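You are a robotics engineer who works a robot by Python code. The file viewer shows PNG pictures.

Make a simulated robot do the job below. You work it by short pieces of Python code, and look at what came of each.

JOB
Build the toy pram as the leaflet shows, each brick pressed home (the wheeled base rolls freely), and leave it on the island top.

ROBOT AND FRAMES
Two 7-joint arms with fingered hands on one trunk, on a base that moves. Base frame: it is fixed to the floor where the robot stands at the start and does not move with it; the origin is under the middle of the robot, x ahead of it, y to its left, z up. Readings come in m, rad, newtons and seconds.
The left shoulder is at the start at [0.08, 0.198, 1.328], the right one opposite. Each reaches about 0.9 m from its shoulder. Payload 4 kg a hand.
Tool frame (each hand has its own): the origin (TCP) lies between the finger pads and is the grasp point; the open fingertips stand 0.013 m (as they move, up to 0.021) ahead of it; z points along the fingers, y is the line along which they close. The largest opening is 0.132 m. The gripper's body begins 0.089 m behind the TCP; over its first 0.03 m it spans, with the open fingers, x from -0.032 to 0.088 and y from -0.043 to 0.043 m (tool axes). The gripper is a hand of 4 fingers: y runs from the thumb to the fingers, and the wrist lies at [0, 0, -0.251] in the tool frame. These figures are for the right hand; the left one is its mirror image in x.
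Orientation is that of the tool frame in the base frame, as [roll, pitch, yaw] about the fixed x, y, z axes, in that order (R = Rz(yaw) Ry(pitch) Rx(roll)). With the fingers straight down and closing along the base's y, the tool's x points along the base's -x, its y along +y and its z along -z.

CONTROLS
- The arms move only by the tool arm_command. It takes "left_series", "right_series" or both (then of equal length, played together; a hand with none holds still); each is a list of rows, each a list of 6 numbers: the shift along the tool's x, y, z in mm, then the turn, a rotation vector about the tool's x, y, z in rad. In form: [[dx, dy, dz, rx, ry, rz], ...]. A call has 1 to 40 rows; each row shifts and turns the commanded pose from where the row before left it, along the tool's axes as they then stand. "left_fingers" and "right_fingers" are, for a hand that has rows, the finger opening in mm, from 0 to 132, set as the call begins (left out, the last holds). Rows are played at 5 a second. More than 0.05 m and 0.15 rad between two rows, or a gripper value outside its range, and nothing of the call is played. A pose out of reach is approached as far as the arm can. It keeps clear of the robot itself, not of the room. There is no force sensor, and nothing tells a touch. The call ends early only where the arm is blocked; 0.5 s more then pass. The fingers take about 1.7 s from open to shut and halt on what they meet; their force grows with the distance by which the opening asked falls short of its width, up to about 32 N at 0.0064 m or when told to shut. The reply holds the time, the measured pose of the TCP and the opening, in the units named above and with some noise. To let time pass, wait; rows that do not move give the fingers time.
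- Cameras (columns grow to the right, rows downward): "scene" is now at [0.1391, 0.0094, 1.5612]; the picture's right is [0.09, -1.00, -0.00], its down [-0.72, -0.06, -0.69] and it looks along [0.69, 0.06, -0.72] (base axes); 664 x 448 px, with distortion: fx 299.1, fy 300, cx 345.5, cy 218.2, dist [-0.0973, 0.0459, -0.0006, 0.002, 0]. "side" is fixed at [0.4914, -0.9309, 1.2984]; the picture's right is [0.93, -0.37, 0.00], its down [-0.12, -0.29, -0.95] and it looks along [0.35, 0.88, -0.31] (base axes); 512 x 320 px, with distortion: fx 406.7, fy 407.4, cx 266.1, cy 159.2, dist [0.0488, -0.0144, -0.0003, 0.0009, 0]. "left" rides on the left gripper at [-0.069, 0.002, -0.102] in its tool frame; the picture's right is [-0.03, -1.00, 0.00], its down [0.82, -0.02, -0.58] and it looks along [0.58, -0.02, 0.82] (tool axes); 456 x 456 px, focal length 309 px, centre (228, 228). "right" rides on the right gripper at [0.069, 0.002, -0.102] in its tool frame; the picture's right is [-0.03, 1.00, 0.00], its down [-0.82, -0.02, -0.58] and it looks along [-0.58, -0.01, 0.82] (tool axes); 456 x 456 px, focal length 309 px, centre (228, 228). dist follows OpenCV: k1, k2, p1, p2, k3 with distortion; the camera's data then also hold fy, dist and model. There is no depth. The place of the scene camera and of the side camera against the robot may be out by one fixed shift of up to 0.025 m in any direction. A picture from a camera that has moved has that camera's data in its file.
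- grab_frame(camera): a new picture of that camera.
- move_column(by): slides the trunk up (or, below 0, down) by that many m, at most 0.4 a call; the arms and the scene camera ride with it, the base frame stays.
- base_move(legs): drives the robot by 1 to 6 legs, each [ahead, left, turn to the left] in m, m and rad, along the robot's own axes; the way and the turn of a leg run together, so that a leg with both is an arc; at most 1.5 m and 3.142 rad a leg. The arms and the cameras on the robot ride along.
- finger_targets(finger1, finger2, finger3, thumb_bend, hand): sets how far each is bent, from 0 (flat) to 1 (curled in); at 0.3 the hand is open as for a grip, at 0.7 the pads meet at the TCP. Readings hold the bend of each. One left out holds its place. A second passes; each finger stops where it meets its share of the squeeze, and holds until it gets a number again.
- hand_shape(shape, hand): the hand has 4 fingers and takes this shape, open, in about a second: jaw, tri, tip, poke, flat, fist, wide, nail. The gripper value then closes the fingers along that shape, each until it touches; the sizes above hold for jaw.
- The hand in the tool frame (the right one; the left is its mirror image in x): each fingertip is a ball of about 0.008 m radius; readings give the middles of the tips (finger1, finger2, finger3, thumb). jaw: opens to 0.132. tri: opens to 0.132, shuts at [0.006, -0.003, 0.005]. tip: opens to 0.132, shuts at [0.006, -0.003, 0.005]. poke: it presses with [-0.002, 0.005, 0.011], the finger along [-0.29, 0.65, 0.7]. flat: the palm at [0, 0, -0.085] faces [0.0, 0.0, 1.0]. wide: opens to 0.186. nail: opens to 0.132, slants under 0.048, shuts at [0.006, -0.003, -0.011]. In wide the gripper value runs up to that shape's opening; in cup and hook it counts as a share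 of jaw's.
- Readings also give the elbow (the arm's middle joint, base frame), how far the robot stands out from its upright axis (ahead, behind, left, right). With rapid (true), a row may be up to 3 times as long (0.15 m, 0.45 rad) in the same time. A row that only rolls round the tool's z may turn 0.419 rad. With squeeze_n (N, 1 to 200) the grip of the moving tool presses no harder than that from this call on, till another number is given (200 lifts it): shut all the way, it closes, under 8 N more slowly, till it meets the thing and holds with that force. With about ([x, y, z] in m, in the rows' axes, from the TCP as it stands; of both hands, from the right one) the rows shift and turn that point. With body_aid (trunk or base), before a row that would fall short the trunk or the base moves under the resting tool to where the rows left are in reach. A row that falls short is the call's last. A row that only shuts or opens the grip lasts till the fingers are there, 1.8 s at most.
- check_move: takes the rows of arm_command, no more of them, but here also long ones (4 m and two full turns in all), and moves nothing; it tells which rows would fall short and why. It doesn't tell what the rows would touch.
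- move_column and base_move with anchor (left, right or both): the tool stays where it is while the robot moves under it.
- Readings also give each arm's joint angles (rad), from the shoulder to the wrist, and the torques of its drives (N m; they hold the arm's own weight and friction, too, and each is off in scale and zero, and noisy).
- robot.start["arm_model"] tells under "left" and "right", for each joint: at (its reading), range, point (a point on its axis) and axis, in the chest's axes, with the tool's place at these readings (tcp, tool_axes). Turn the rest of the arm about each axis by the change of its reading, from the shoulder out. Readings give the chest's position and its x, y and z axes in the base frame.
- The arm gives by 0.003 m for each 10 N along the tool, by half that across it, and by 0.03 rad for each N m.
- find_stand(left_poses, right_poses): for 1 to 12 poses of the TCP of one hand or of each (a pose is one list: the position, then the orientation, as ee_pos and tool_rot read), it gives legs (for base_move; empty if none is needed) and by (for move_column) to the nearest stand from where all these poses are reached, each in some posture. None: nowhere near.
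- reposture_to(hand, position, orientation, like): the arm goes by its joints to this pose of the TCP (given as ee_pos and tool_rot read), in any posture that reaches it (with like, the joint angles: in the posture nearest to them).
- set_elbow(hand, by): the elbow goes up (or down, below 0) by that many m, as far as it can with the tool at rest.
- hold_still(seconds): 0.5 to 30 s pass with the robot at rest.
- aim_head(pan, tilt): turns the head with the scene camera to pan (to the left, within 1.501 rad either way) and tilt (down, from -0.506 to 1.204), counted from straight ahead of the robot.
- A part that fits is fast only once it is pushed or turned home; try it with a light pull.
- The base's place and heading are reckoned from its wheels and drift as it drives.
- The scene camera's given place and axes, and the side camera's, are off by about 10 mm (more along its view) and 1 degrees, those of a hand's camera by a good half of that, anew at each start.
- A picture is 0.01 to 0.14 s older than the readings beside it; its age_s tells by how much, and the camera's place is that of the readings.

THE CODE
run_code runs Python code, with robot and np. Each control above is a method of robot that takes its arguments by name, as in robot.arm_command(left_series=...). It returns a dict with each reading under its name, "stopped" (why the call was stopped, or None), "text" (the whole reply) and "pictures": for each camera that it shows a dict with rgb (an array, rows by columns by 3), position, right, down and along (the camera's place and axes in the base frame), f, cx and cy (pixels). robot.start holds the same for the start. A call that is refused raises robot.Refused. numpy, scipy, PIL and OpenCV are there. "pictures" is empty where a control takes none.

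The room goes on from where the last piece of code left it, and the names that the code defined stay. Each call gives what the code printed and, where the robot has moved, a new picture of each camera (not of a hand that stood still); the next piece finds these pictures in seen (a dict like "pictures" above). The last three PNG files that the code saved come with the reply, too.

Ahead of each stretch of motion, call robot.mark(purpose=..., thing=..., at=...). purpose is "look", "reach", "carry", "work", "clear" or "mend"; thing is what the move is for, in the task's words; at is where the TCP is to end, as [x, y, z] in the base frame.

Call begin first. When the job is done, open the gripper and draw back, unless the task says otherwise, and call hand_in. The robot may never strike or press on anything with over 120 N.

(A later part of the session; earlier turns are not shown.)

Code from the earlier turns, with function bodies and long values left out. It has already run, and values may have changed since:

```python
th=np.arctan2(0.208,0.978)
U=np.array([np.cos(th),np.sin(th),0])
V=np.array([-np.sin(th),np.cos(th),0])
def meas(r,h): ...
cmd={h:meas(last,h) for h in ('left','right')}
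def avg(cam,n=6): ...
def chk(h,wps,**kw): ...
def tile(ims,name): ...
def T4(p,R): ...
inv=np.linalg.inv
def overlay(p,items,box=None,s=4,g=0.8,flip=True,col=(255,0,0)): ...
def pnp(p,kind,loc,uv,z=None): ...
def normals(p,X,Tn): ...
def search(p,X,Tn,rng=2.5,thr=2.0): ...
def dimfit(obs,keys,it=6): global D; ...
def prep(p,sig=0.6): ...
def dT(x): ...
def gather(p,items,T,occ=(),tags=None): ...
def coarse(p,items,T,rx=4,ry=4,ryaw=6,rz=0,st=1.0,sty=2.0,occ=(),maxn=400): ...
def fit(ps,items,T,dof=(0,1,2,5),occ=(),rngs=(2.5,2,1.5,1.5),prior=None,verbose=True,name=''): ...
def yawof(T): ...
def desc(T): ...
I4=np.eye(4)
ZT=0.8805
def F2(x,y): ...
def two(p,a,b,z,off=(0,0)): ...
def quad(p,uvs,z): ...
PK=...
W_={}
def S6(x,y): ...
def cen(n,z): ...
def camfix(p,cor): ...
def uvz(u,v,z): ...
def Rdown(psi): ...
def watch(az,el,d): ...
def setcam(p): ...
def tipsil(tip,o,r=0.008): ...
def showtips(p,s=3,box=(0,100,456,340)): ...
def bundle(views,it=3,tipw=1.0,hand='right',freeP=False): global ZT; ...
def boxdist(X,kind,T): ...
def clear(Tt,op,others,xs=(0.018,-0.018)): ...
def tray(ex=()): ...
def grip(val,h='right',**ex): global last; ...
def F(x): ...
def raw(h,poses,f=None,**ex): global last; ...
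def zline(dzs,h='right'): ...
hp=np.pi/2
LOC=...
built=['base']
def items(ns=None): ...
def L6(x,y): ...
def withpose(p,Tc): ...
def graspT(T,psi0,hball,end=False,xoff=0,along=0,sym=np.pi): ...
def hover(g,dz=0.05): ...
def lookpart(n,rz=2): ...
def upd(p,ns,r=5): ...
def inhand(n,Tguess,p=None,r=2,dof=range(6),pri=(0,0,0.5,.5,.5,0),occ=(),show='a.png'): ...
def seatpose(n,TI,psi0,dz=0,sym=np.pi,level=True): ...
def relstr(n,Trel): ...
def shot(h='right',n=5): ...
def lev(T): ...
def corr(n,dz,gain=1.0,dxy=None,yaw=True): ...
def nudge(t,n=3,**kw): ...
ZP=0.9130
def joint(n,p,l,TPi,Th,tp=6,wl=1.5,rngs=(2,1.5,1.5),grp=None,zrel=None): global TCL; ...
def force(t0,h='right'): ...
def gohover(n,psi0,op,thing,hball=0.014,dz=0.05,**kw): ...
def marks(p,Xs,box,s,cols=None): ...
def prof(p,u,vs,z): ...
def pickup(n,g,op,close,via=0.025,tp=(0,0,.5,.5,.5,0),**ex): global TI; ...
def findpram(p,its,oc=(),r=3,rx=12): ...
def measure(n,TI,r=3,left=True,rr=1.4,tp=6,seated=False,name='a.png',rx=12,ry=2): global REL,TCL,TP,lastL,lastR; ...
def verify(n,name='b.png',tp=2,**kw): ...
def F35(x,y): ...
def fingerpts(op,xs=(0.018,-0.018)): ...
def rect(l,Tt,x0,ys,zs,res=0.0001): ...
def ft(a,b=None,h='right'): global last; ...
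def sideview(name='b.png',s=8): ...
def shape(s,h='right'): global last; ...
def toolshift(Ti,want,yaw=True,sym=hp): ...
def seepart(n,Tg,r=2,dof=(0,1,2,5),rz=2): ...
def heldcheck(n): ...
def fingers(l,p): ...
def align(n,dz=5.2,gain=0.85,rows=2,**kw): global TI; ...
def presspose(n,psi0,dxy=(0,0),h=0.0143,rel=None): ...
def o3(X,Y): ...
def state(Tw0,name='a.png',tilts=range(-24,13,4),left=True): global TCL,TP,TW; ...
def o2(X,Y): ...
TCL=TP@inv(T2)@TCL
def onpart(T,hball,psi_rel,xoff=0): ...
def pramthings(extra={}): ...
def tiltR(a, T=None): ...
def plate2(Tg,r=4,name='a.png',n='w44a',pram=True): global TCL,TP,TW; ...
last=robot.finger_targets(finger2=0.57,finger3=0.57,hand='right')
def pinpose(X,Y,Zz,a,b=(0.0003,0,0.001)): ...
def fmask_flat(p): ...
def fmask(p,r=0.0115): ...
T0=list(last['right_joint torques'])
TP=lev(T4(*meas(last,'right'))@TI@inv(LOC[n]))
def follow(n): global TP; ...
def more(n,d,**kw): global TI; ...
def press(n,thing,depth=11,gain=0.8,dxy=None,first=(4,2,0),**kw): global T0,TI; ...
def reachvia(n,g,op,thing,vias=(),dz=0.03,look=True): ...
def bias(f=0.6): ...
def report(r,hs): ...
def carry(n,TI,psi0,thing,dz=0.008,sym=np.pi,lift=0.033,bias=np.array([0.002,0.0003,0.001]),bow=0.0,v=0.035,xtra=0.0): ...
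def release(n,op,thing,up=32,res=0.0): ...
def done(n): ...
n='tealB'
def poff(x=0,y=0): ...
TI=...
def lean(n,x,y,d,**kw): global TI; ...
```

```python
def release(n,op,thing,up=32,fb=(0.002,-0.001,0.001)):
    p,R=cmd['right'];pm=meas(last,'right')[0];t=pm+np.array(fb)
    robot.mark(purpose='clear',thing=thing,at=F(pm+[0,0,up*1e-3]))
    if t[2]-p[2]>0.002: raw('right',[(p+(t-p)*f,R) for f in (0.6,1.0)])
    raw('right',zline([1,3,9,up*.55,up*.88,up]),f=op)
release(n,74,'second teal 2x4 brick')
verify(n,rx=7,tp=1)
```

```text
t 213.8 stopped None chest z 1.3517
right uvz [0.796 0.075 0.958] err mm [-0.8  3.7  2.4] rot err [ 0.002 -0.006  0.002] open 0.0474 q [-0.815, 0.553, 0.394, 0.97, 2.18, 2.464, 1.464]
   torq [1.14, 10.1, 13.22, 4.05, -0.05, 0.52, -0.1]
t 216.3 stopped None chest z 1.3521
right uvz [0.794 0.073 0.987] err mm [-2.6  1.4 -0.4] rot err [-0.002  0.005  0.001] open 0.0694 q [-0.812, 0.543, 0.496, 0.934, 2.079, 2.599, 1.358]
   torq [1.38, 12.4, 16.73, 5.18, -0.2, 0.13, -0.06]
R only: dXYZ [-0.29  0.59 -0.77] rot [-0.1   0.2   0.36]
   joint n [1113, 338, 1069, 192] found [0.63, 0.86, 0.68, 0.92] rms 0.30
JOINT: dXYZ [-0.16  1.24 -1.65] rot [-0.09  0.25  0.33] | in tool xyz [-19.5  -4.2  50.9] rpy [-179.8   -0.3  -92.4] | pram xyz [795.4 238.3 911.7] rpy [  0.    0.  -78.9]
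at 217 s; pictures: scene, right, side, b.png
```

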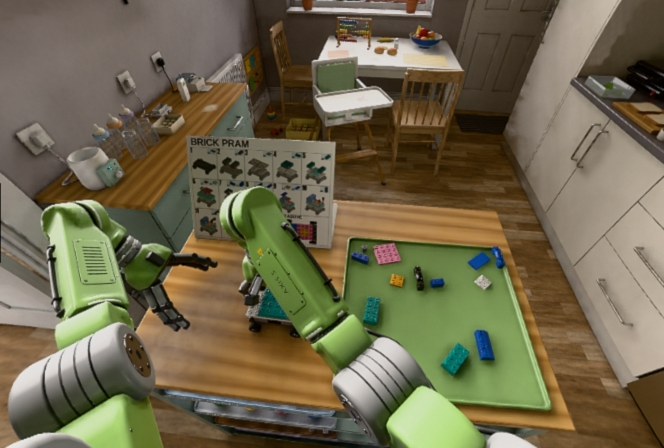

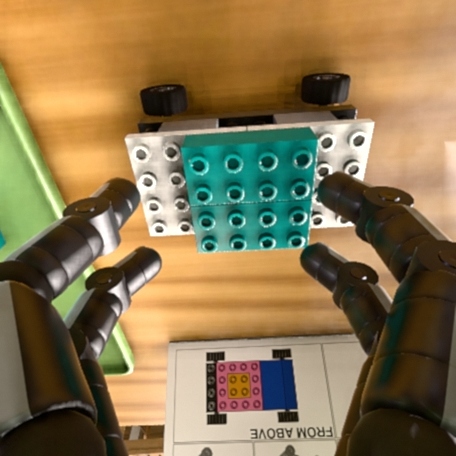

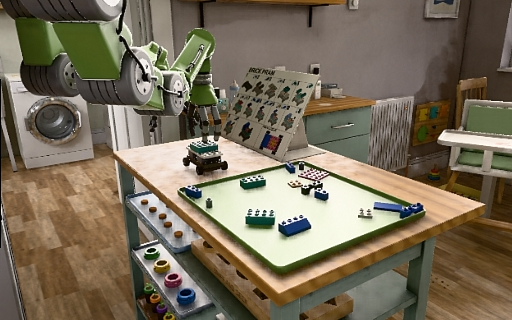

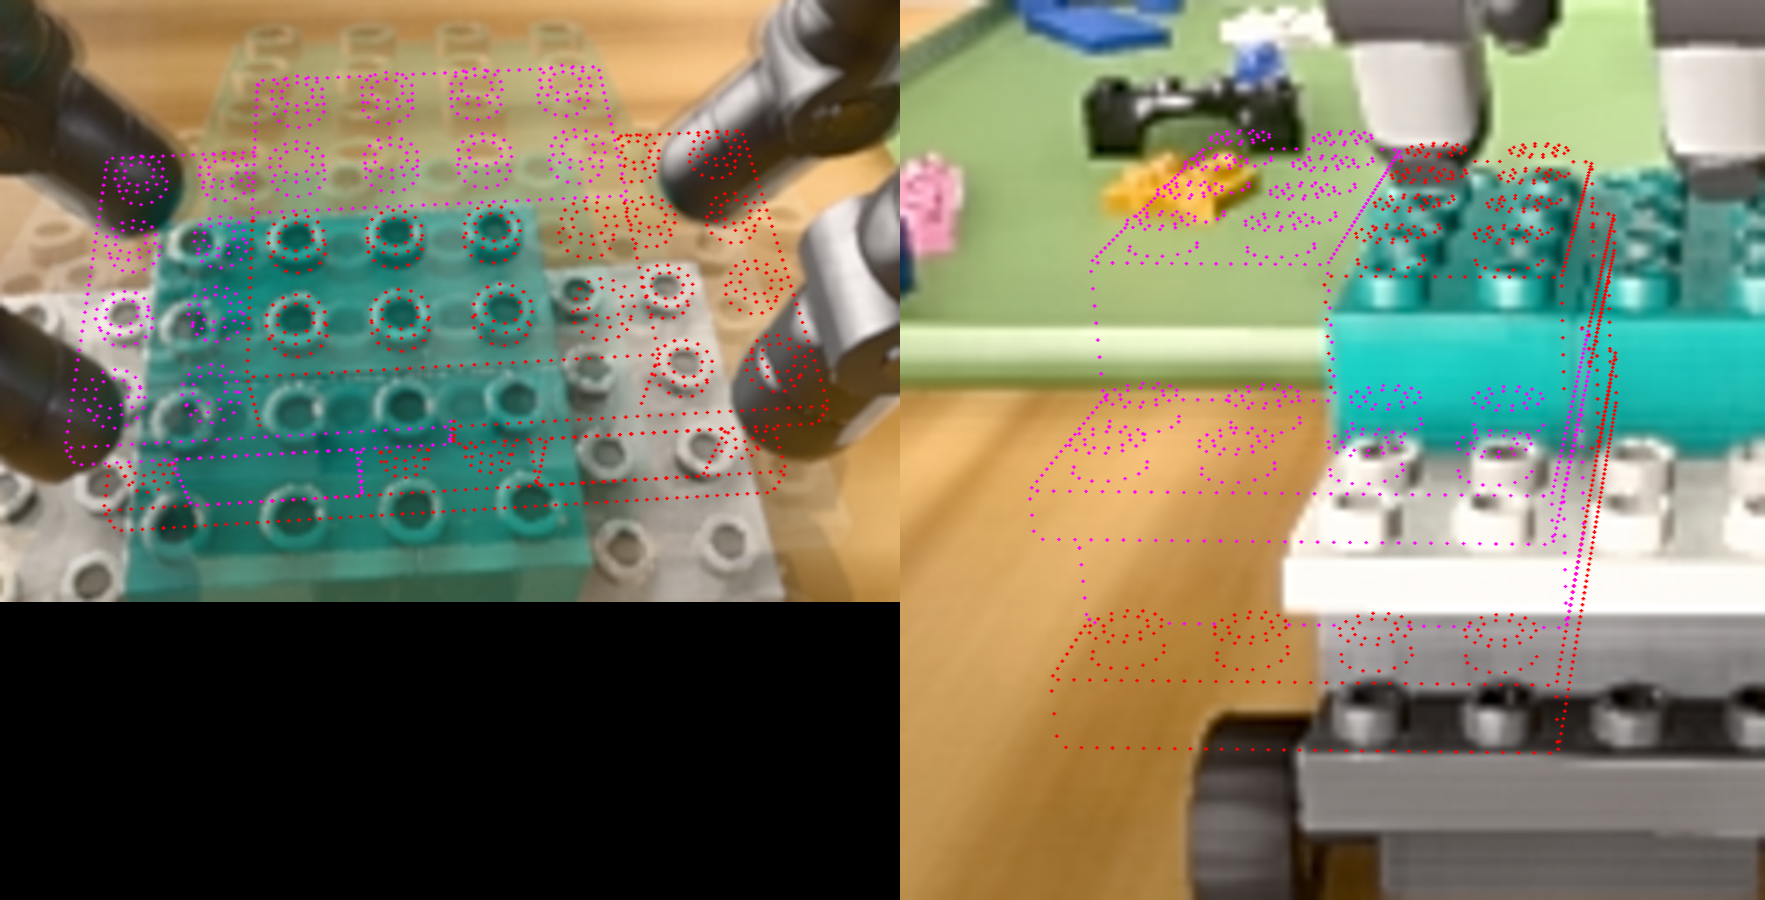

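```python
last=robot.hold_still(seconds=0.5);print(last['right_fingertips'],last['right_opening'])
done(n)
p=shot();fmask(p);l=avg('left')
def o1(x,y): return (x,y)
T=pnp(p,None,[(-0.0637,-0.0317,0.0256),(0.0637,-0.0317,0.0256),(-0.0317,-0.0317,0.0448),(0.0317,-0.0317,0.0448),(-0.0317,0.0317,0.0448),(0.0317,0.0317,0.0448)],[(374,121),(125,136),(317,139),(181,147),(307,248),(197,251)],ZP)
def refind(T,p=None,name='a.png'):
    """pram pose from a good guess, and the left camera anew"""
    global TP,TCL
    if p is None: p=shot();fmask(p)
    TP=fit(p,items(),coarse(p,items(),T,2,2,1,1,1,.5,maxn=300),name='pram',prior=(0,0,1.5,0,0,0))
    l=avg('left');Tl=T4(l['position'],np.c_[l['right'],l['down'],l['along']])@dT([1.3,6.8,-3.05,-0.82,0.13,-0.03]);withpose(l,Tl);fingers(l,p)
    T2=fit(l,items(),coarse(l,items(),TP,0,7,0,7,1,1,maxn=300),dof=(1,2),name='left');TCL=TP@inv(T2)@Tl;withpose(l,TCL)
    print('u,v',TP[:3,3]@U,TP[:3,3]@V,'yaw',np.degrees(yawof(TP)-th))
    al=[(k_,TP@L) for k_,L in items()];tile([overlay(q,al,s=None) for q in (p,l)],name);return p,l
p,l=refind(T,p)
def allparts(p,l,ns=None):
    for m in ns or built:
        oc=[(PK[o],TP@LOC[o]) for o in built if o!=m]
        try:
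            T=fit([p,l],[(PK[m],I4)],TP@LOC[m],dof=range(6),occ=oc,verbose=False,prior=(.5,.5,0.1,.5,.5,.5));print(m,relstr(m,inv(TP)@T))
        except Exception as e: print(m,'not seen')
allparts(p,l)
```

```text
[[0.0176, 0.0451, 0.0049], [-0.0177, 0.0441, 0.0047], [-0.0178, -0.0445, 0.0044], [0.0182, -0.0464, 0.0052]] 0.0731
built ['base', 'greyA', 'greyB', 'w44a', 'w44b', 'tealD', 'tealB']
pnp [ 0.761  0.247  0.901 -1.381] 2.0599042844904774
pram xyz [761.3 248.5 911.8] rpy [  0.    0.  -78.8] n 1668 rms 0.49 found 0.93
left xyz [762.3 248.7 915.3] rpy [  0.    0.  -78.8] n 1201 rms 0.52 found 0.96
u,v 0.7963415046684457 0.08467190823815827 yaw -90.78463265600246
base dXYZ [ 0.43  0.21 -1.44] rot [-0.04  1.27  0.3 ]
greyA dXYZ [ 0.35 -0.    0.01] rot [ 0.17 -0.03 -0.18]
greyB dXYZ [-0.28 -0.45  1.73] rot [ 0.32 -0.22 -0.17]
w44a dXYZ [0.19 0.   0.05] rot [ 0.01 -0.34 -0.07]
w44b dXYZ [-0.15 -0.26  0.45] rot [-0.43  0.28  0.06]
tealD dXYZ [-0.11 -0.62  0.06] rot [-1.31 -0.03 -0.14]
tealB dXYZ [ 0.02  0.05 -0.1 ] rot [-0.22 -0.22 -0.13]
at 217 s; pictures: scene, side, a.png
```

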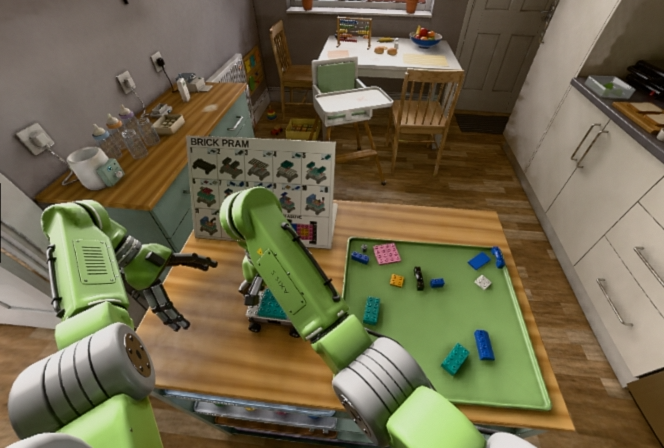

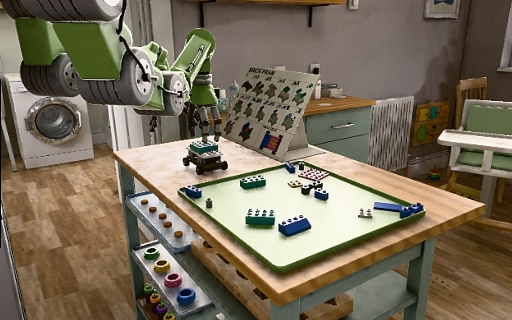

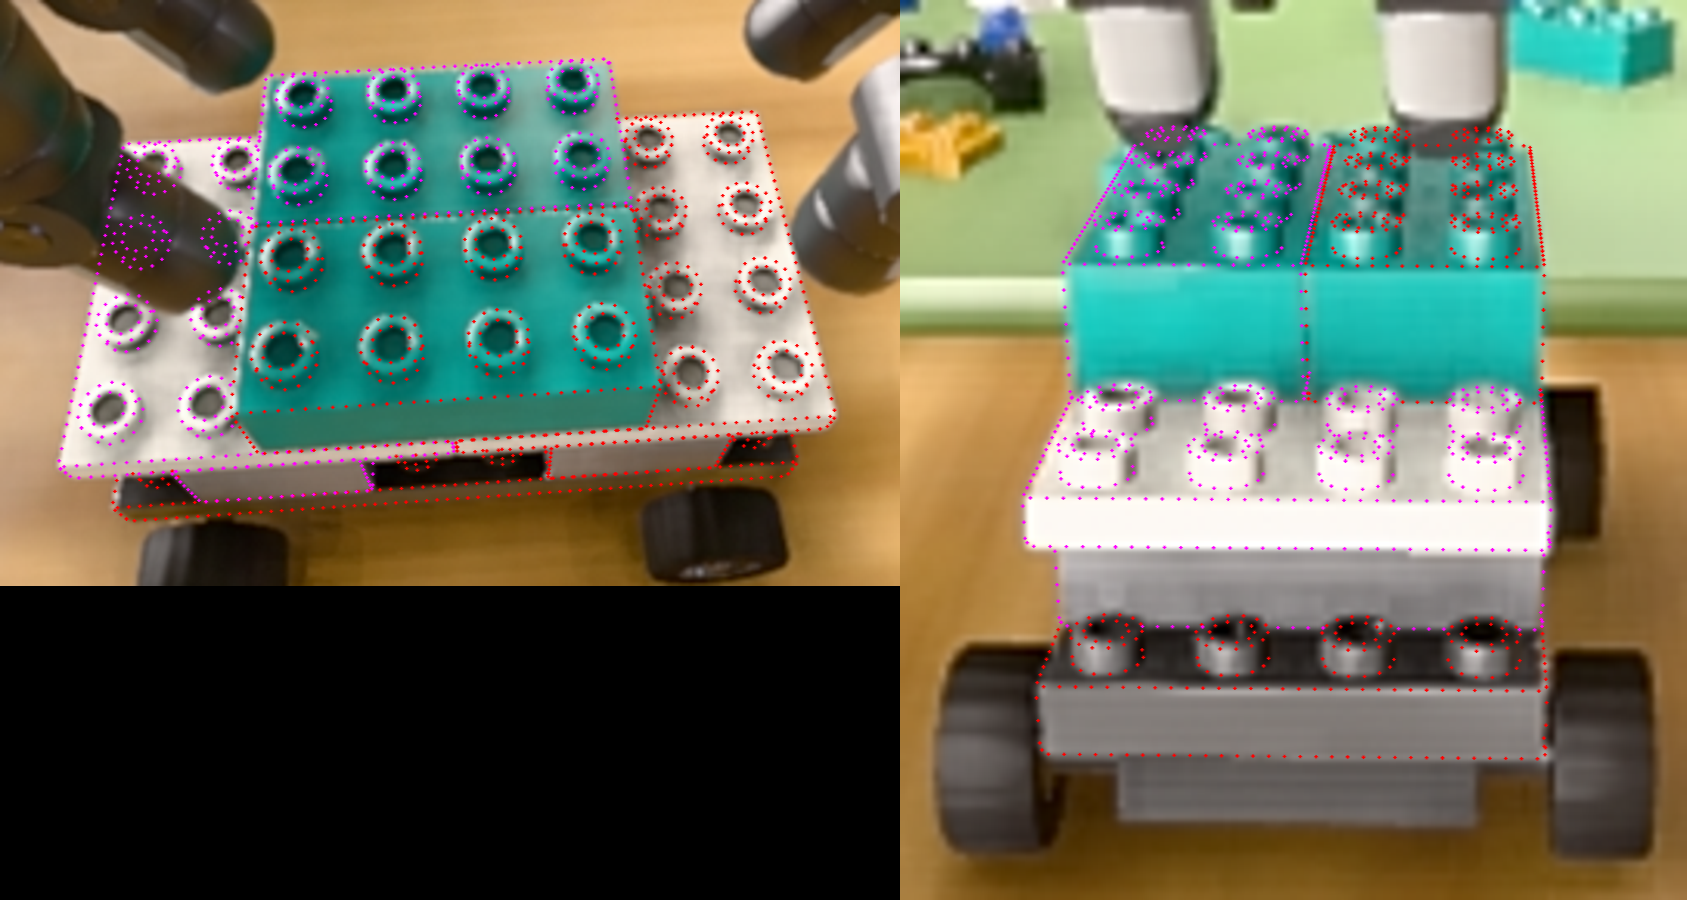

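```python
n='tealA'
g=graspT(W_[n],np.radians(83),0.0152,end=True,xoff=0.018);print(clear(T4(*g),0.078,tray([n])),clear(T4(*g),0.046,tray([n])))
Tt=T4(*g);TIg=inv(Tt)@W_[n];t=seatpose(n,TIg,hp,0.0);print(chk('right',[(t[0]+[0,0,0.04],t[1]),(t[0]-[0,0,0.017],t[1])]))
p0,R0=cmd['right']
res=reachvia(n,g,78,'third teal 2x4 brick',[(uvz(0.815,-0.06,p0[2]+0.002),Rdown(np.radians(50)))],dz=0.032)
```

```text
[(40.9, 'yel'), (67.5, 'b13a'), (77.6, 'pink')] [(47.5, 'yel'), (79.2, 'b13a'), (88.9, 'pink')]
(16, 'every row is in reach')
(14, 'every row is in reach')
path clear (13.6, 'tealD')
t 220.3 stopped None chest z 1.3508
right uvz [ 0.831 -0.119  0.938] err mm [-2.4  2.2  0.8] rot err [-0.003  0.     0.005] open 0.0765 q [-0.461, -0.007, 1.03, 0.871, 2.21, 2.429, -0.349]
tealA xyz [840.3  37.9 886.6] rpy [   0.     0.  -175.6] n 408 rms 0.42 found 0.91
 was xyz [840.7  36.7 884.9] rpy [   0.    0. -176.]
at 220 s; pictures: scene, right, side, a.png
```

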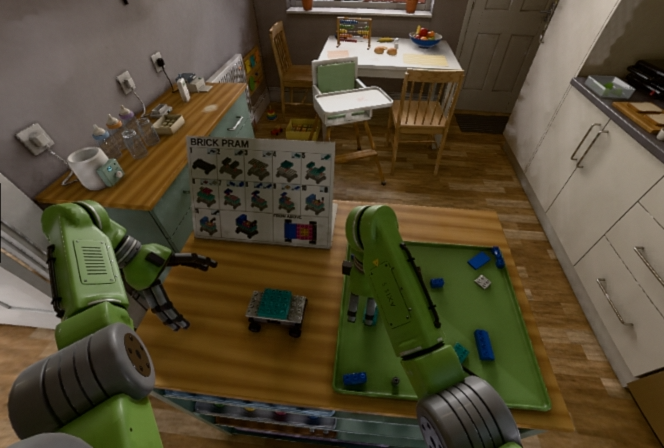

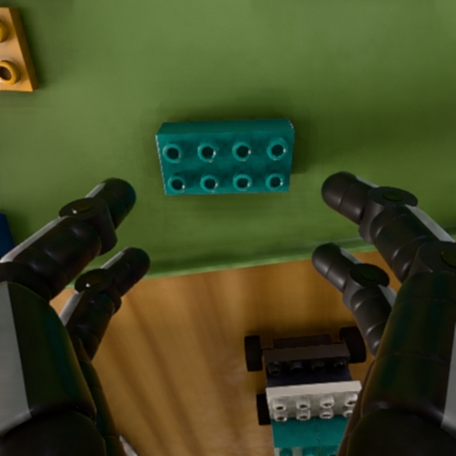

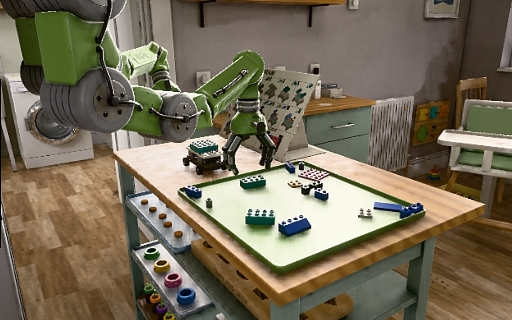

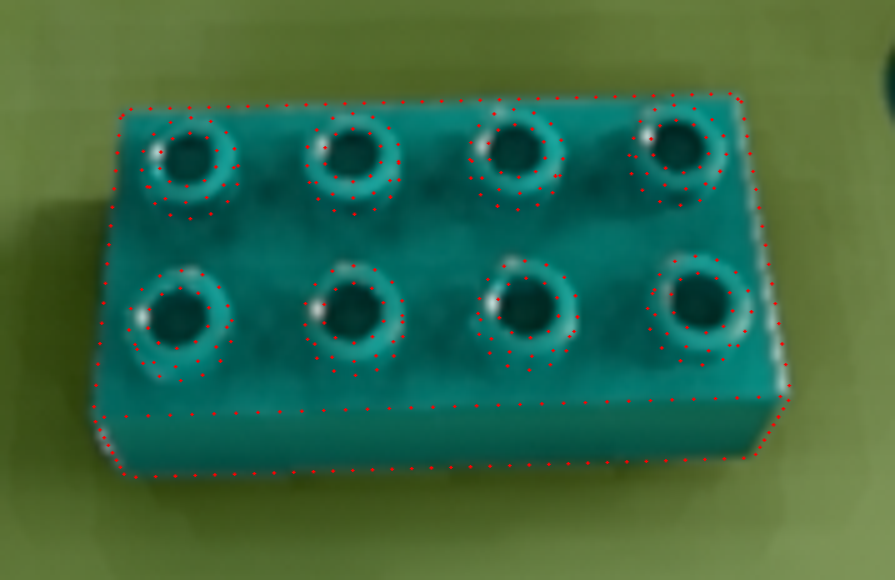

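```python
p,T=res;T[2,3]=ZT+0.0003;W_[n]=T
g=graspT(T,np.radians(83),0.0148,end=True,xoff=0.0178);g=(g[0]+bias(0.6),g[1])
pickup(n,g,78,44,via=0.018)
```

```text
clear [(40.1, 'yel'), (66.7, 'b13a'), (76.5, 'pink')]
t 221.6 stopped None chest z 1.3508
right uvz [ 0.832 -0.121  0.903] err mm [-1.9  0.7 -1.4] rot err [-0.005  0.004  0.003] open 0.0765 q [-0.457, 0.014, 0.922, 0.895, 2.285, 2.32, -0.283]
t 222.9 stopped None chest z 1.3508
right uvz [ 0.832 -0.12   0.903] err mm [-1.9  0.9 -1.3] rot err [-0.005  0.003  0.003] open 0.0443 q [-0.457, 0.014, 0.922, 0.895, 2.285, 2.32, -0.283]
[[0.0174, 0.0386, 0.0053], [-0.0178, 0.0055, -0.0015], [-0.018, -0.0057, -0.0022], [0.0173, -0.034, 0.0044]] [0.52, 0.73, 0.73, 0.53]
held tealA xyz [839.8  37.1 884.9] rpy [   0.2   -0.  -175.6] n 366 rms 0.35 found 0.91
  in tool xyz [18.   0.1 18.7] rpy [179.9  -0.2  90.2]
at 223 s; pictures: scene, right, side, a.png
```

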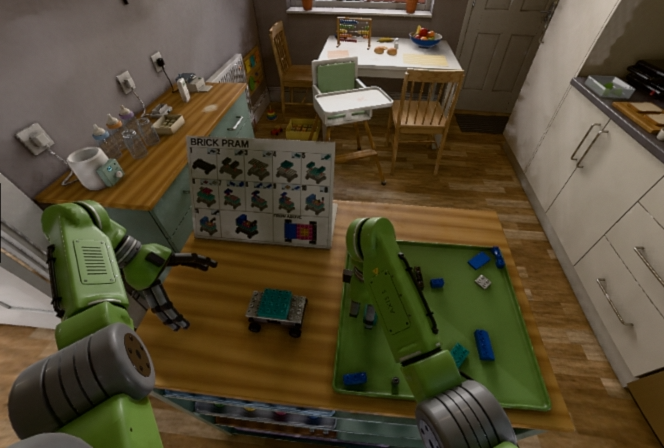

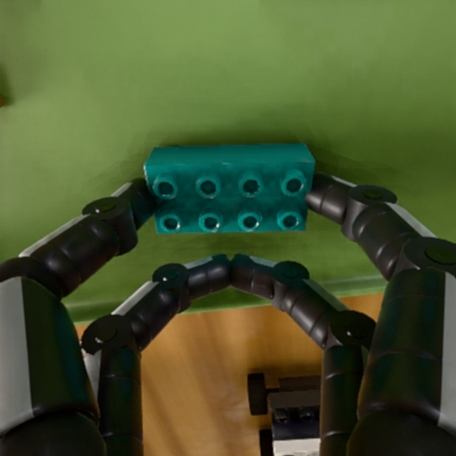

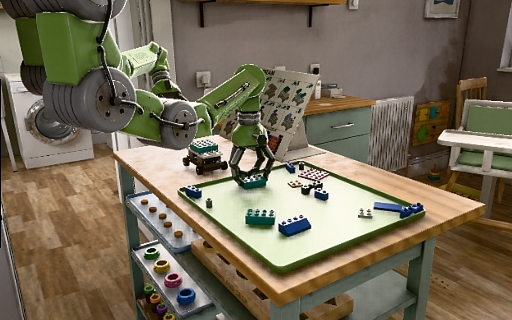

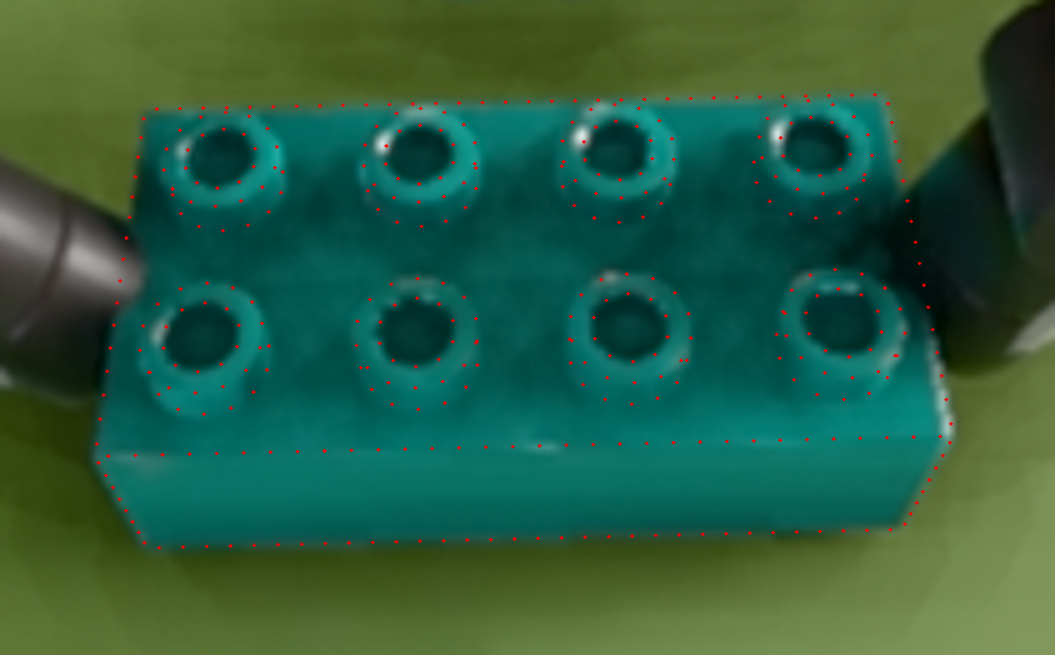

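```python
B0=np.array([0.002,-0.001,0.0005])
if carry(n,TI,hp,'third teal 2x4 brick',lift=0.035,dz=0.009,bias=poff(-3.5,0)):
    TI=measure(n,TI,r=4,rx=6,tp=3)
```

```text
t 225.8 stopped None chest z 1.3478
right uvz [0.797 0.154 0.965] err mm [-2.5  1.1 -0.6] rot err [-0.002  0.     0.   ] open 0.0449 q [-0.904, 0.894, 0.278, 0.543, 2.412, 2.122, 0.169]
R only: dXYZ [-3.5  -1.6   7.84] rot [0.09 0.3  0.08]
   joint n [547, 365, 570, 97] found [0.97, 0.89, 0.94, 1.0] rms 0.36
JOINT: dXYZ [-3.45 -1.62  7.92] rot [0.08 0.32 0.11] | in tool xyz [17.8  0.  19.8] rpy [179.6  -0.1  90.1] | pram xyz [762.4 249.1 911.8] rpy [  0.    0.  -78.8]
at 226 s; pictures: scene, right, side, a.png
```

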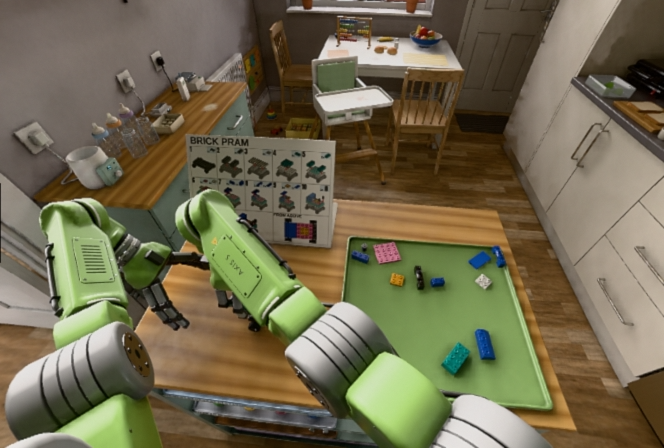

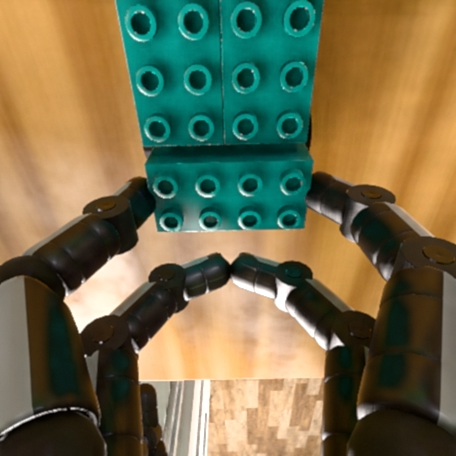

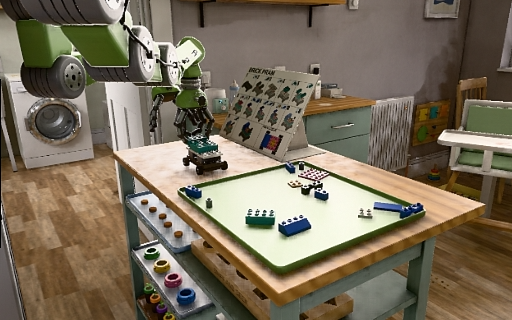

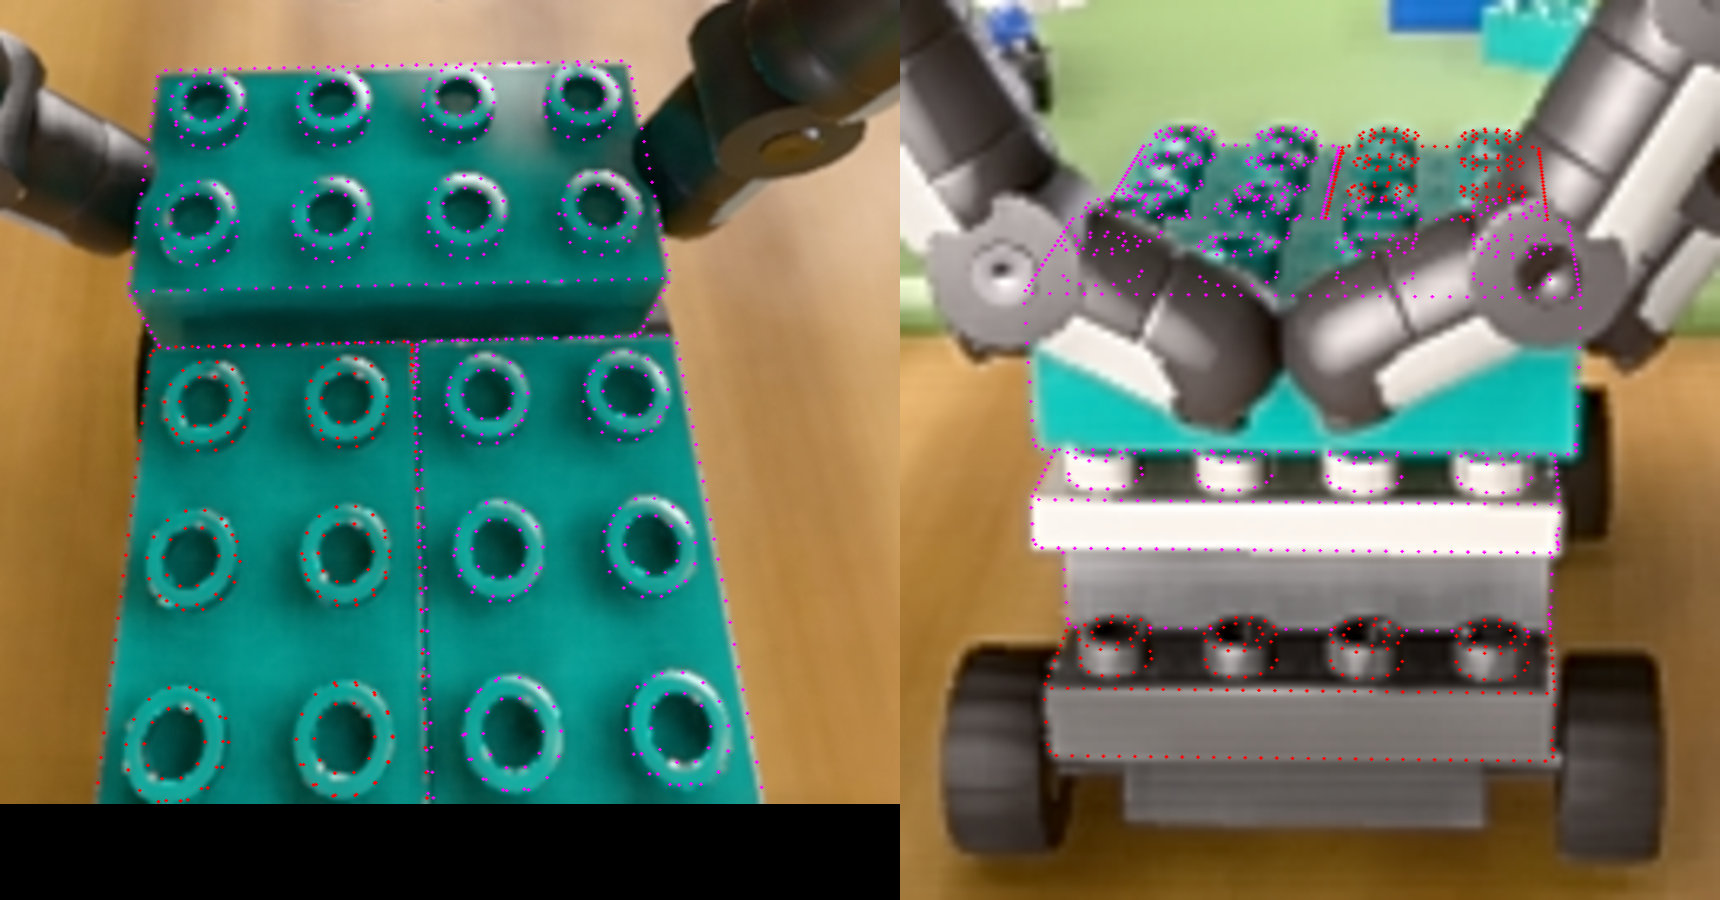

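```python
align(n,5.2,0.97,rows=3,tp=3)
```

```text
t 226.9 stopped None chest z 1.3478
right uvz [0.798 0.153 0.963] err mm [-3.7  3.3 -0.4] rot err [ 0.    -0.002  0.004] open 0.0449 q [-0.899, 0.876, 0.286, 0.553, 2.412, 2.121, 0.164]
   torq [0.51, 13.71, 16.82, 5.3, -0.31, 0.23, -0.13]
R only: dXYZ [-0.85 -1.01  4.82] rot [0.23 0.41 0.26]
   joint n [553, 327, 624, 127] found [0.97, 0.91, 0.93, 0.99] rms 0.36
JOINT: dXYZ [-0.86 -1.03  4.71] rot [0.31 0.34 0.28] | in tool xyz [18.   0.3 19.7] rpy [179.7  -0.2  90. ] | pram xyz [762.2 250.6 912.5] rpy [  0.    0.  -78.7]
at 227 s; pictures: scene, right, side, a.png
```

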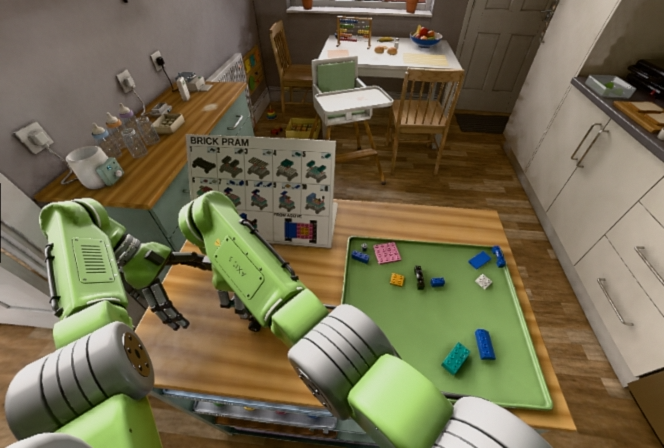

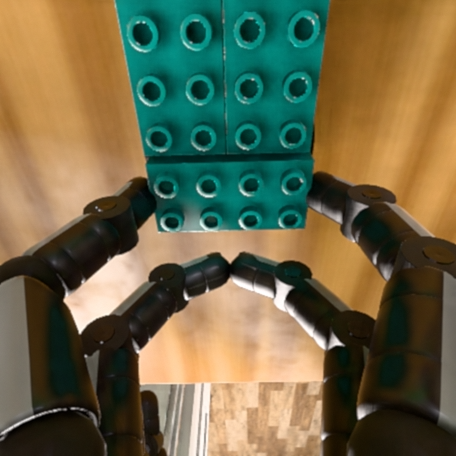

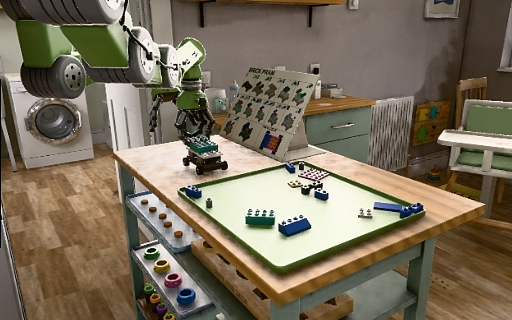

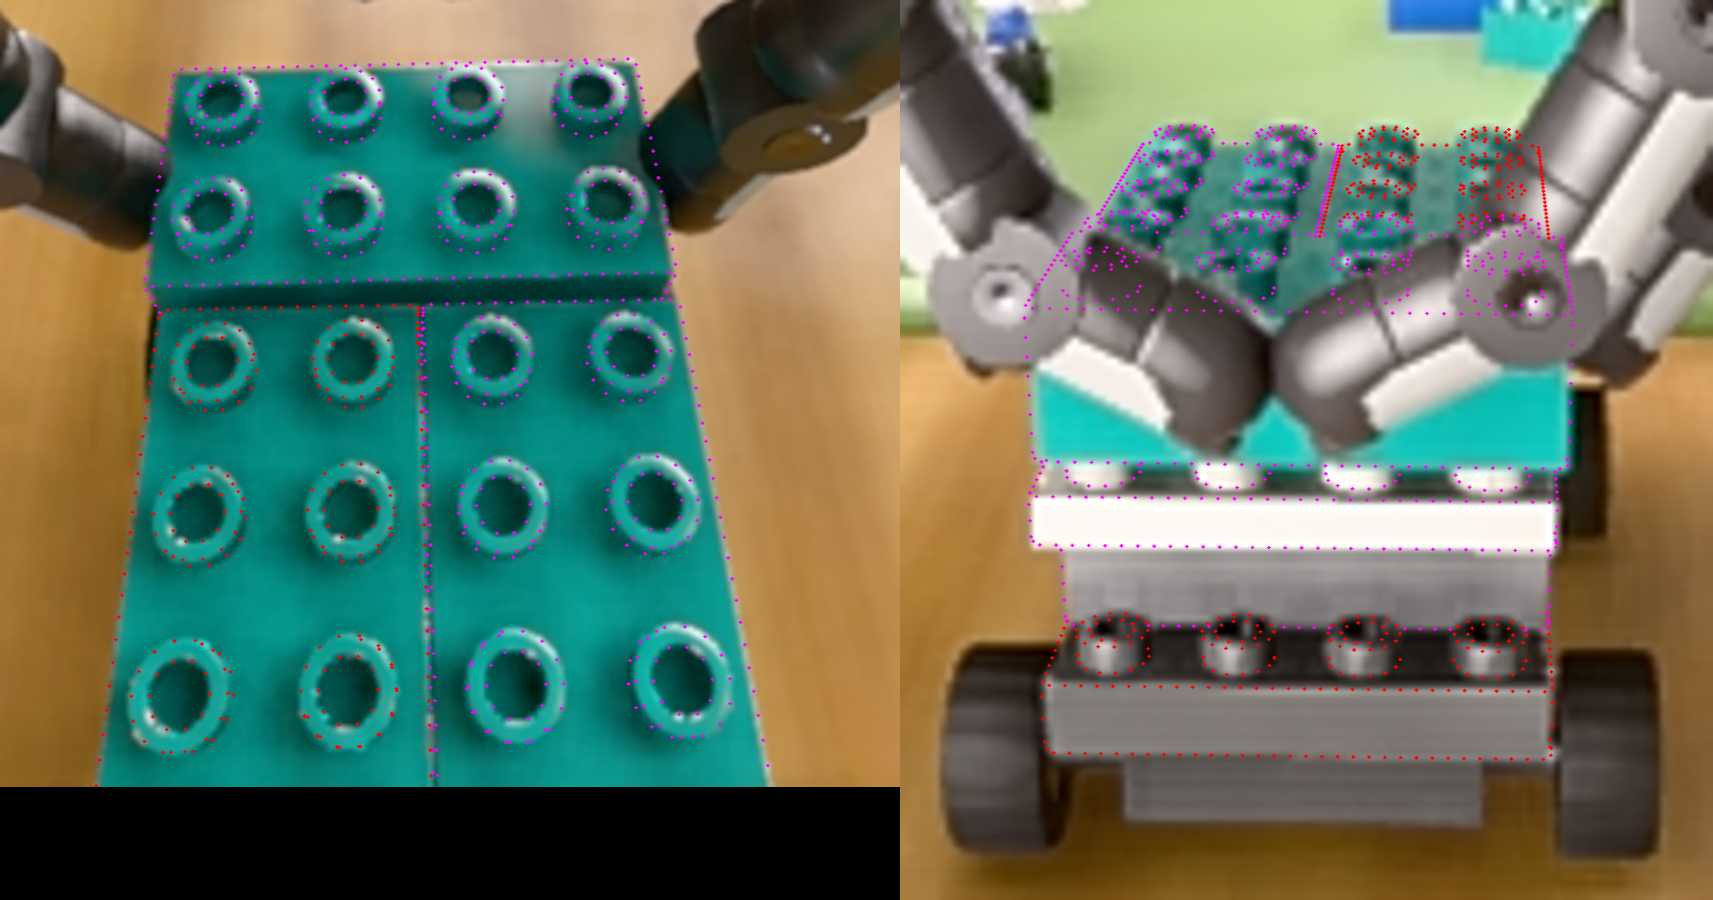

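```python
press(n,'third teal 2x4 brick',depth=11,gain=1.1,first=(4.8,4.3,2.8,0.5))
```

```text
t 229.0 stopped None chest z 1.3481
right uvz [0.8   0.151 0.958] err mm [-2.5  2.4 10.3] rot err [ 0.001 -0.004  0.007] open 0.0466 q [-0.897, 0.909, 0.243, 0.536, 2.433, 2.079, 0.187]
   torq [1.04, 6.31, 5.93, 1.47, -0.47, -0.5, -0.11]
F 15.706510061365039 [[0.0183, 0.0389, 0.005], [-0.0175, 0.0163, 0.0017], [-0.0179, -0.0158, 0.0021], [0.0171, -0.0352, 0.0045]]
R only: dXYZ [0.45 0.19 3.02] rot [ 0.32 -0.66 -0.09]
   joint n [575, 321, 684, 188] found [0.95, 0.91, 0.95, 0.97] rms 0.37
JOINT: dXYZ [0.4  0.14 2.94] rot [ 0.2  -0.61 -0.06] | in tool xyz [18.4  1.1 17.1] rpy [-179.4    0.    90.2] | pram xyz [762.7 249.5 911.9] rpy [  0.    0.  -78.7]
at 229 s; pictures: scene, right, side, b.png
```

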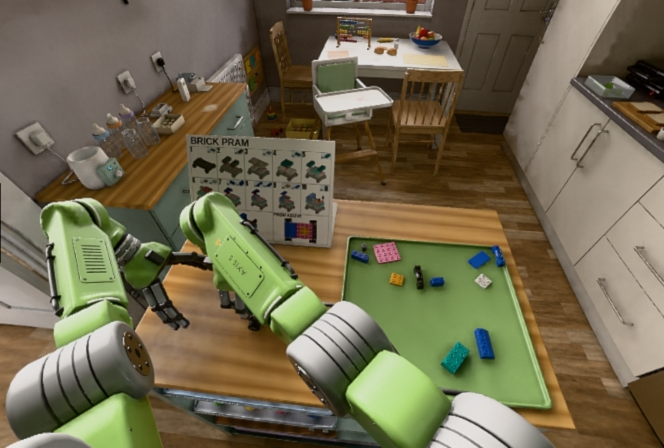

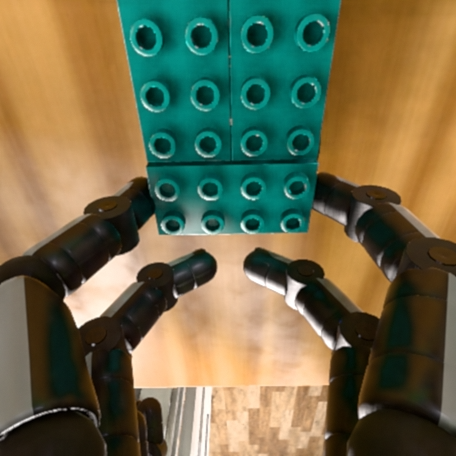

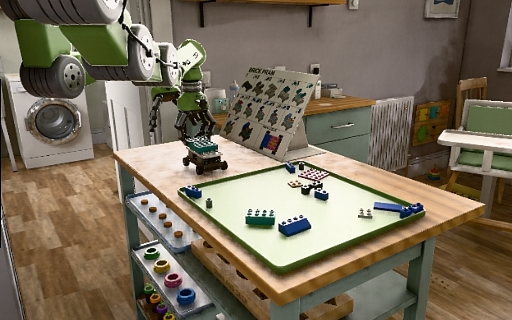

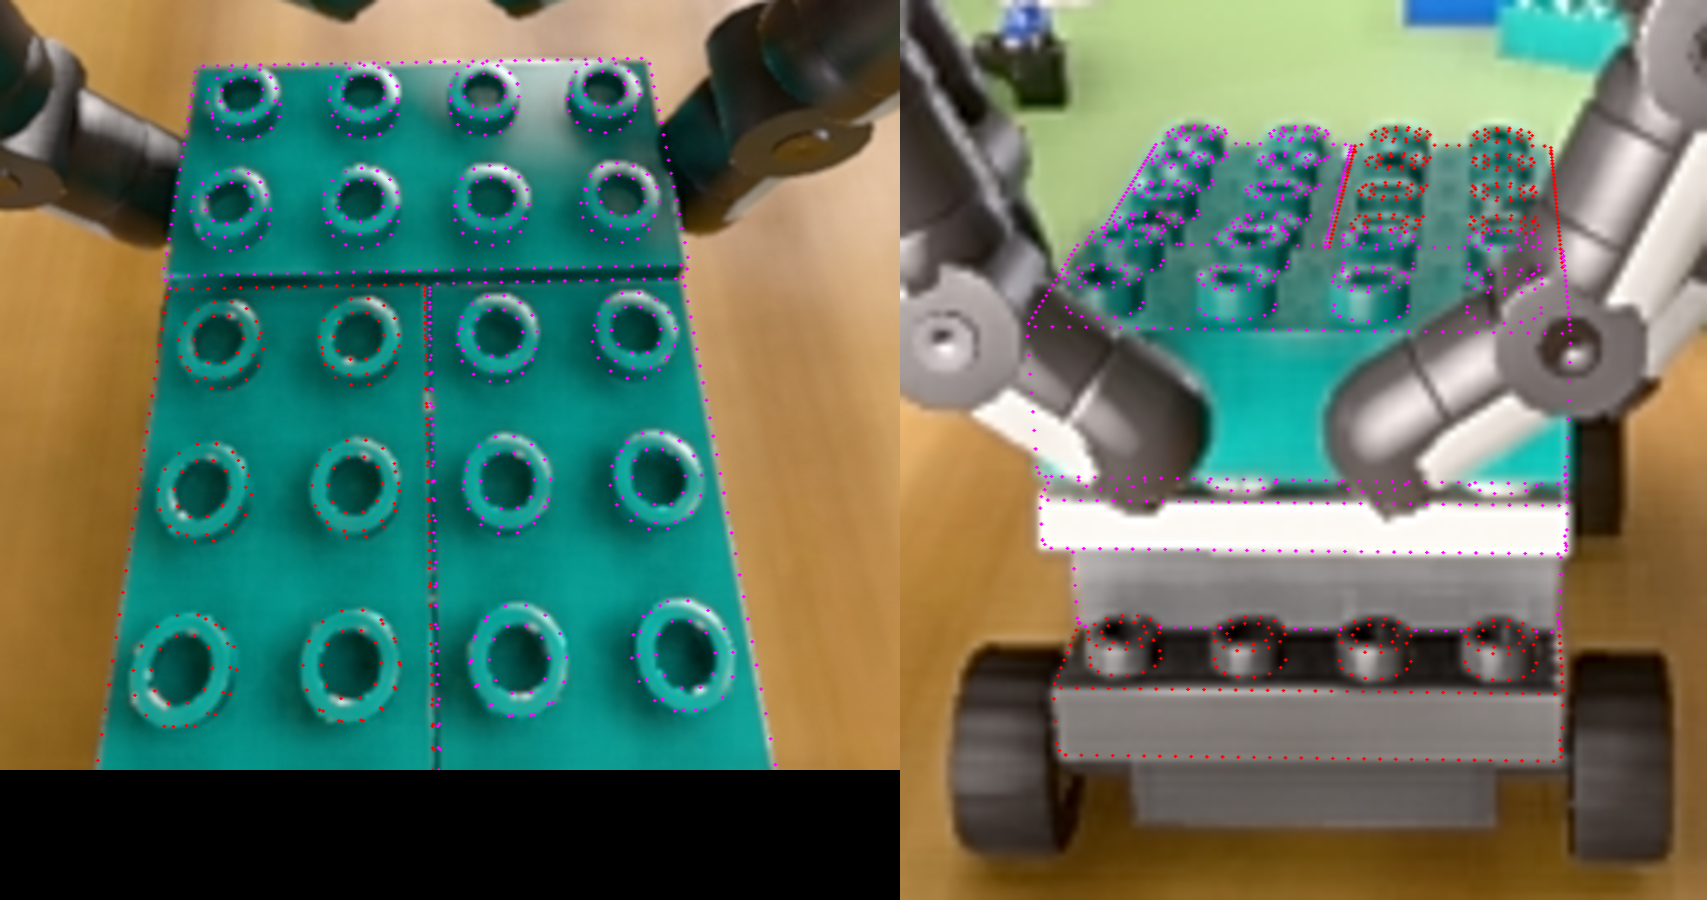

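```python
more(n,8.5,tp=1,rr=2.8)
```

```text
t 230.3 stopped None chest z 1.3479
right uvz [0.799 0.151 0.947] err mm [-3.   1.8  8.4] rot err [-0.002 -0.002  0.008] open 0.0446 q [-0.895, 0.918, 0.215, 0.531, 2.454, 2.044, 0.206]
   torq [1.33, 7.72, 8.33, 2.46, -0.3, -0.43, -0.16]
F 12.381389594759673 [[0.0183, 0.039, 0.0043], [-0.0176, 0.0087, -0.0032], [-0.0175, -0.0079, -0.0022], [0.0171, -0.034, 0.0054]]
R only: dXYZ [-1.26 -0.3  -4.07] rot [-0.36 -1.11 -0.67]
   joint n [573, 301, 699, 150] found [0.97, 0.77, 0.95, 0.84] rms 0.37
JOINT: dXYZ [-1.18 -0.53 -2.92] rot [-0.63 -0.35 -0.73] | in tool xyz [16.8  2.3 12.5] rpy [-179.8    0.7   91. ] | pram xyz [761.5 248.7 911.9] rpy [  0.    0.  -78.8]
at 230 s; pictures: scene, right, side, b.png
```

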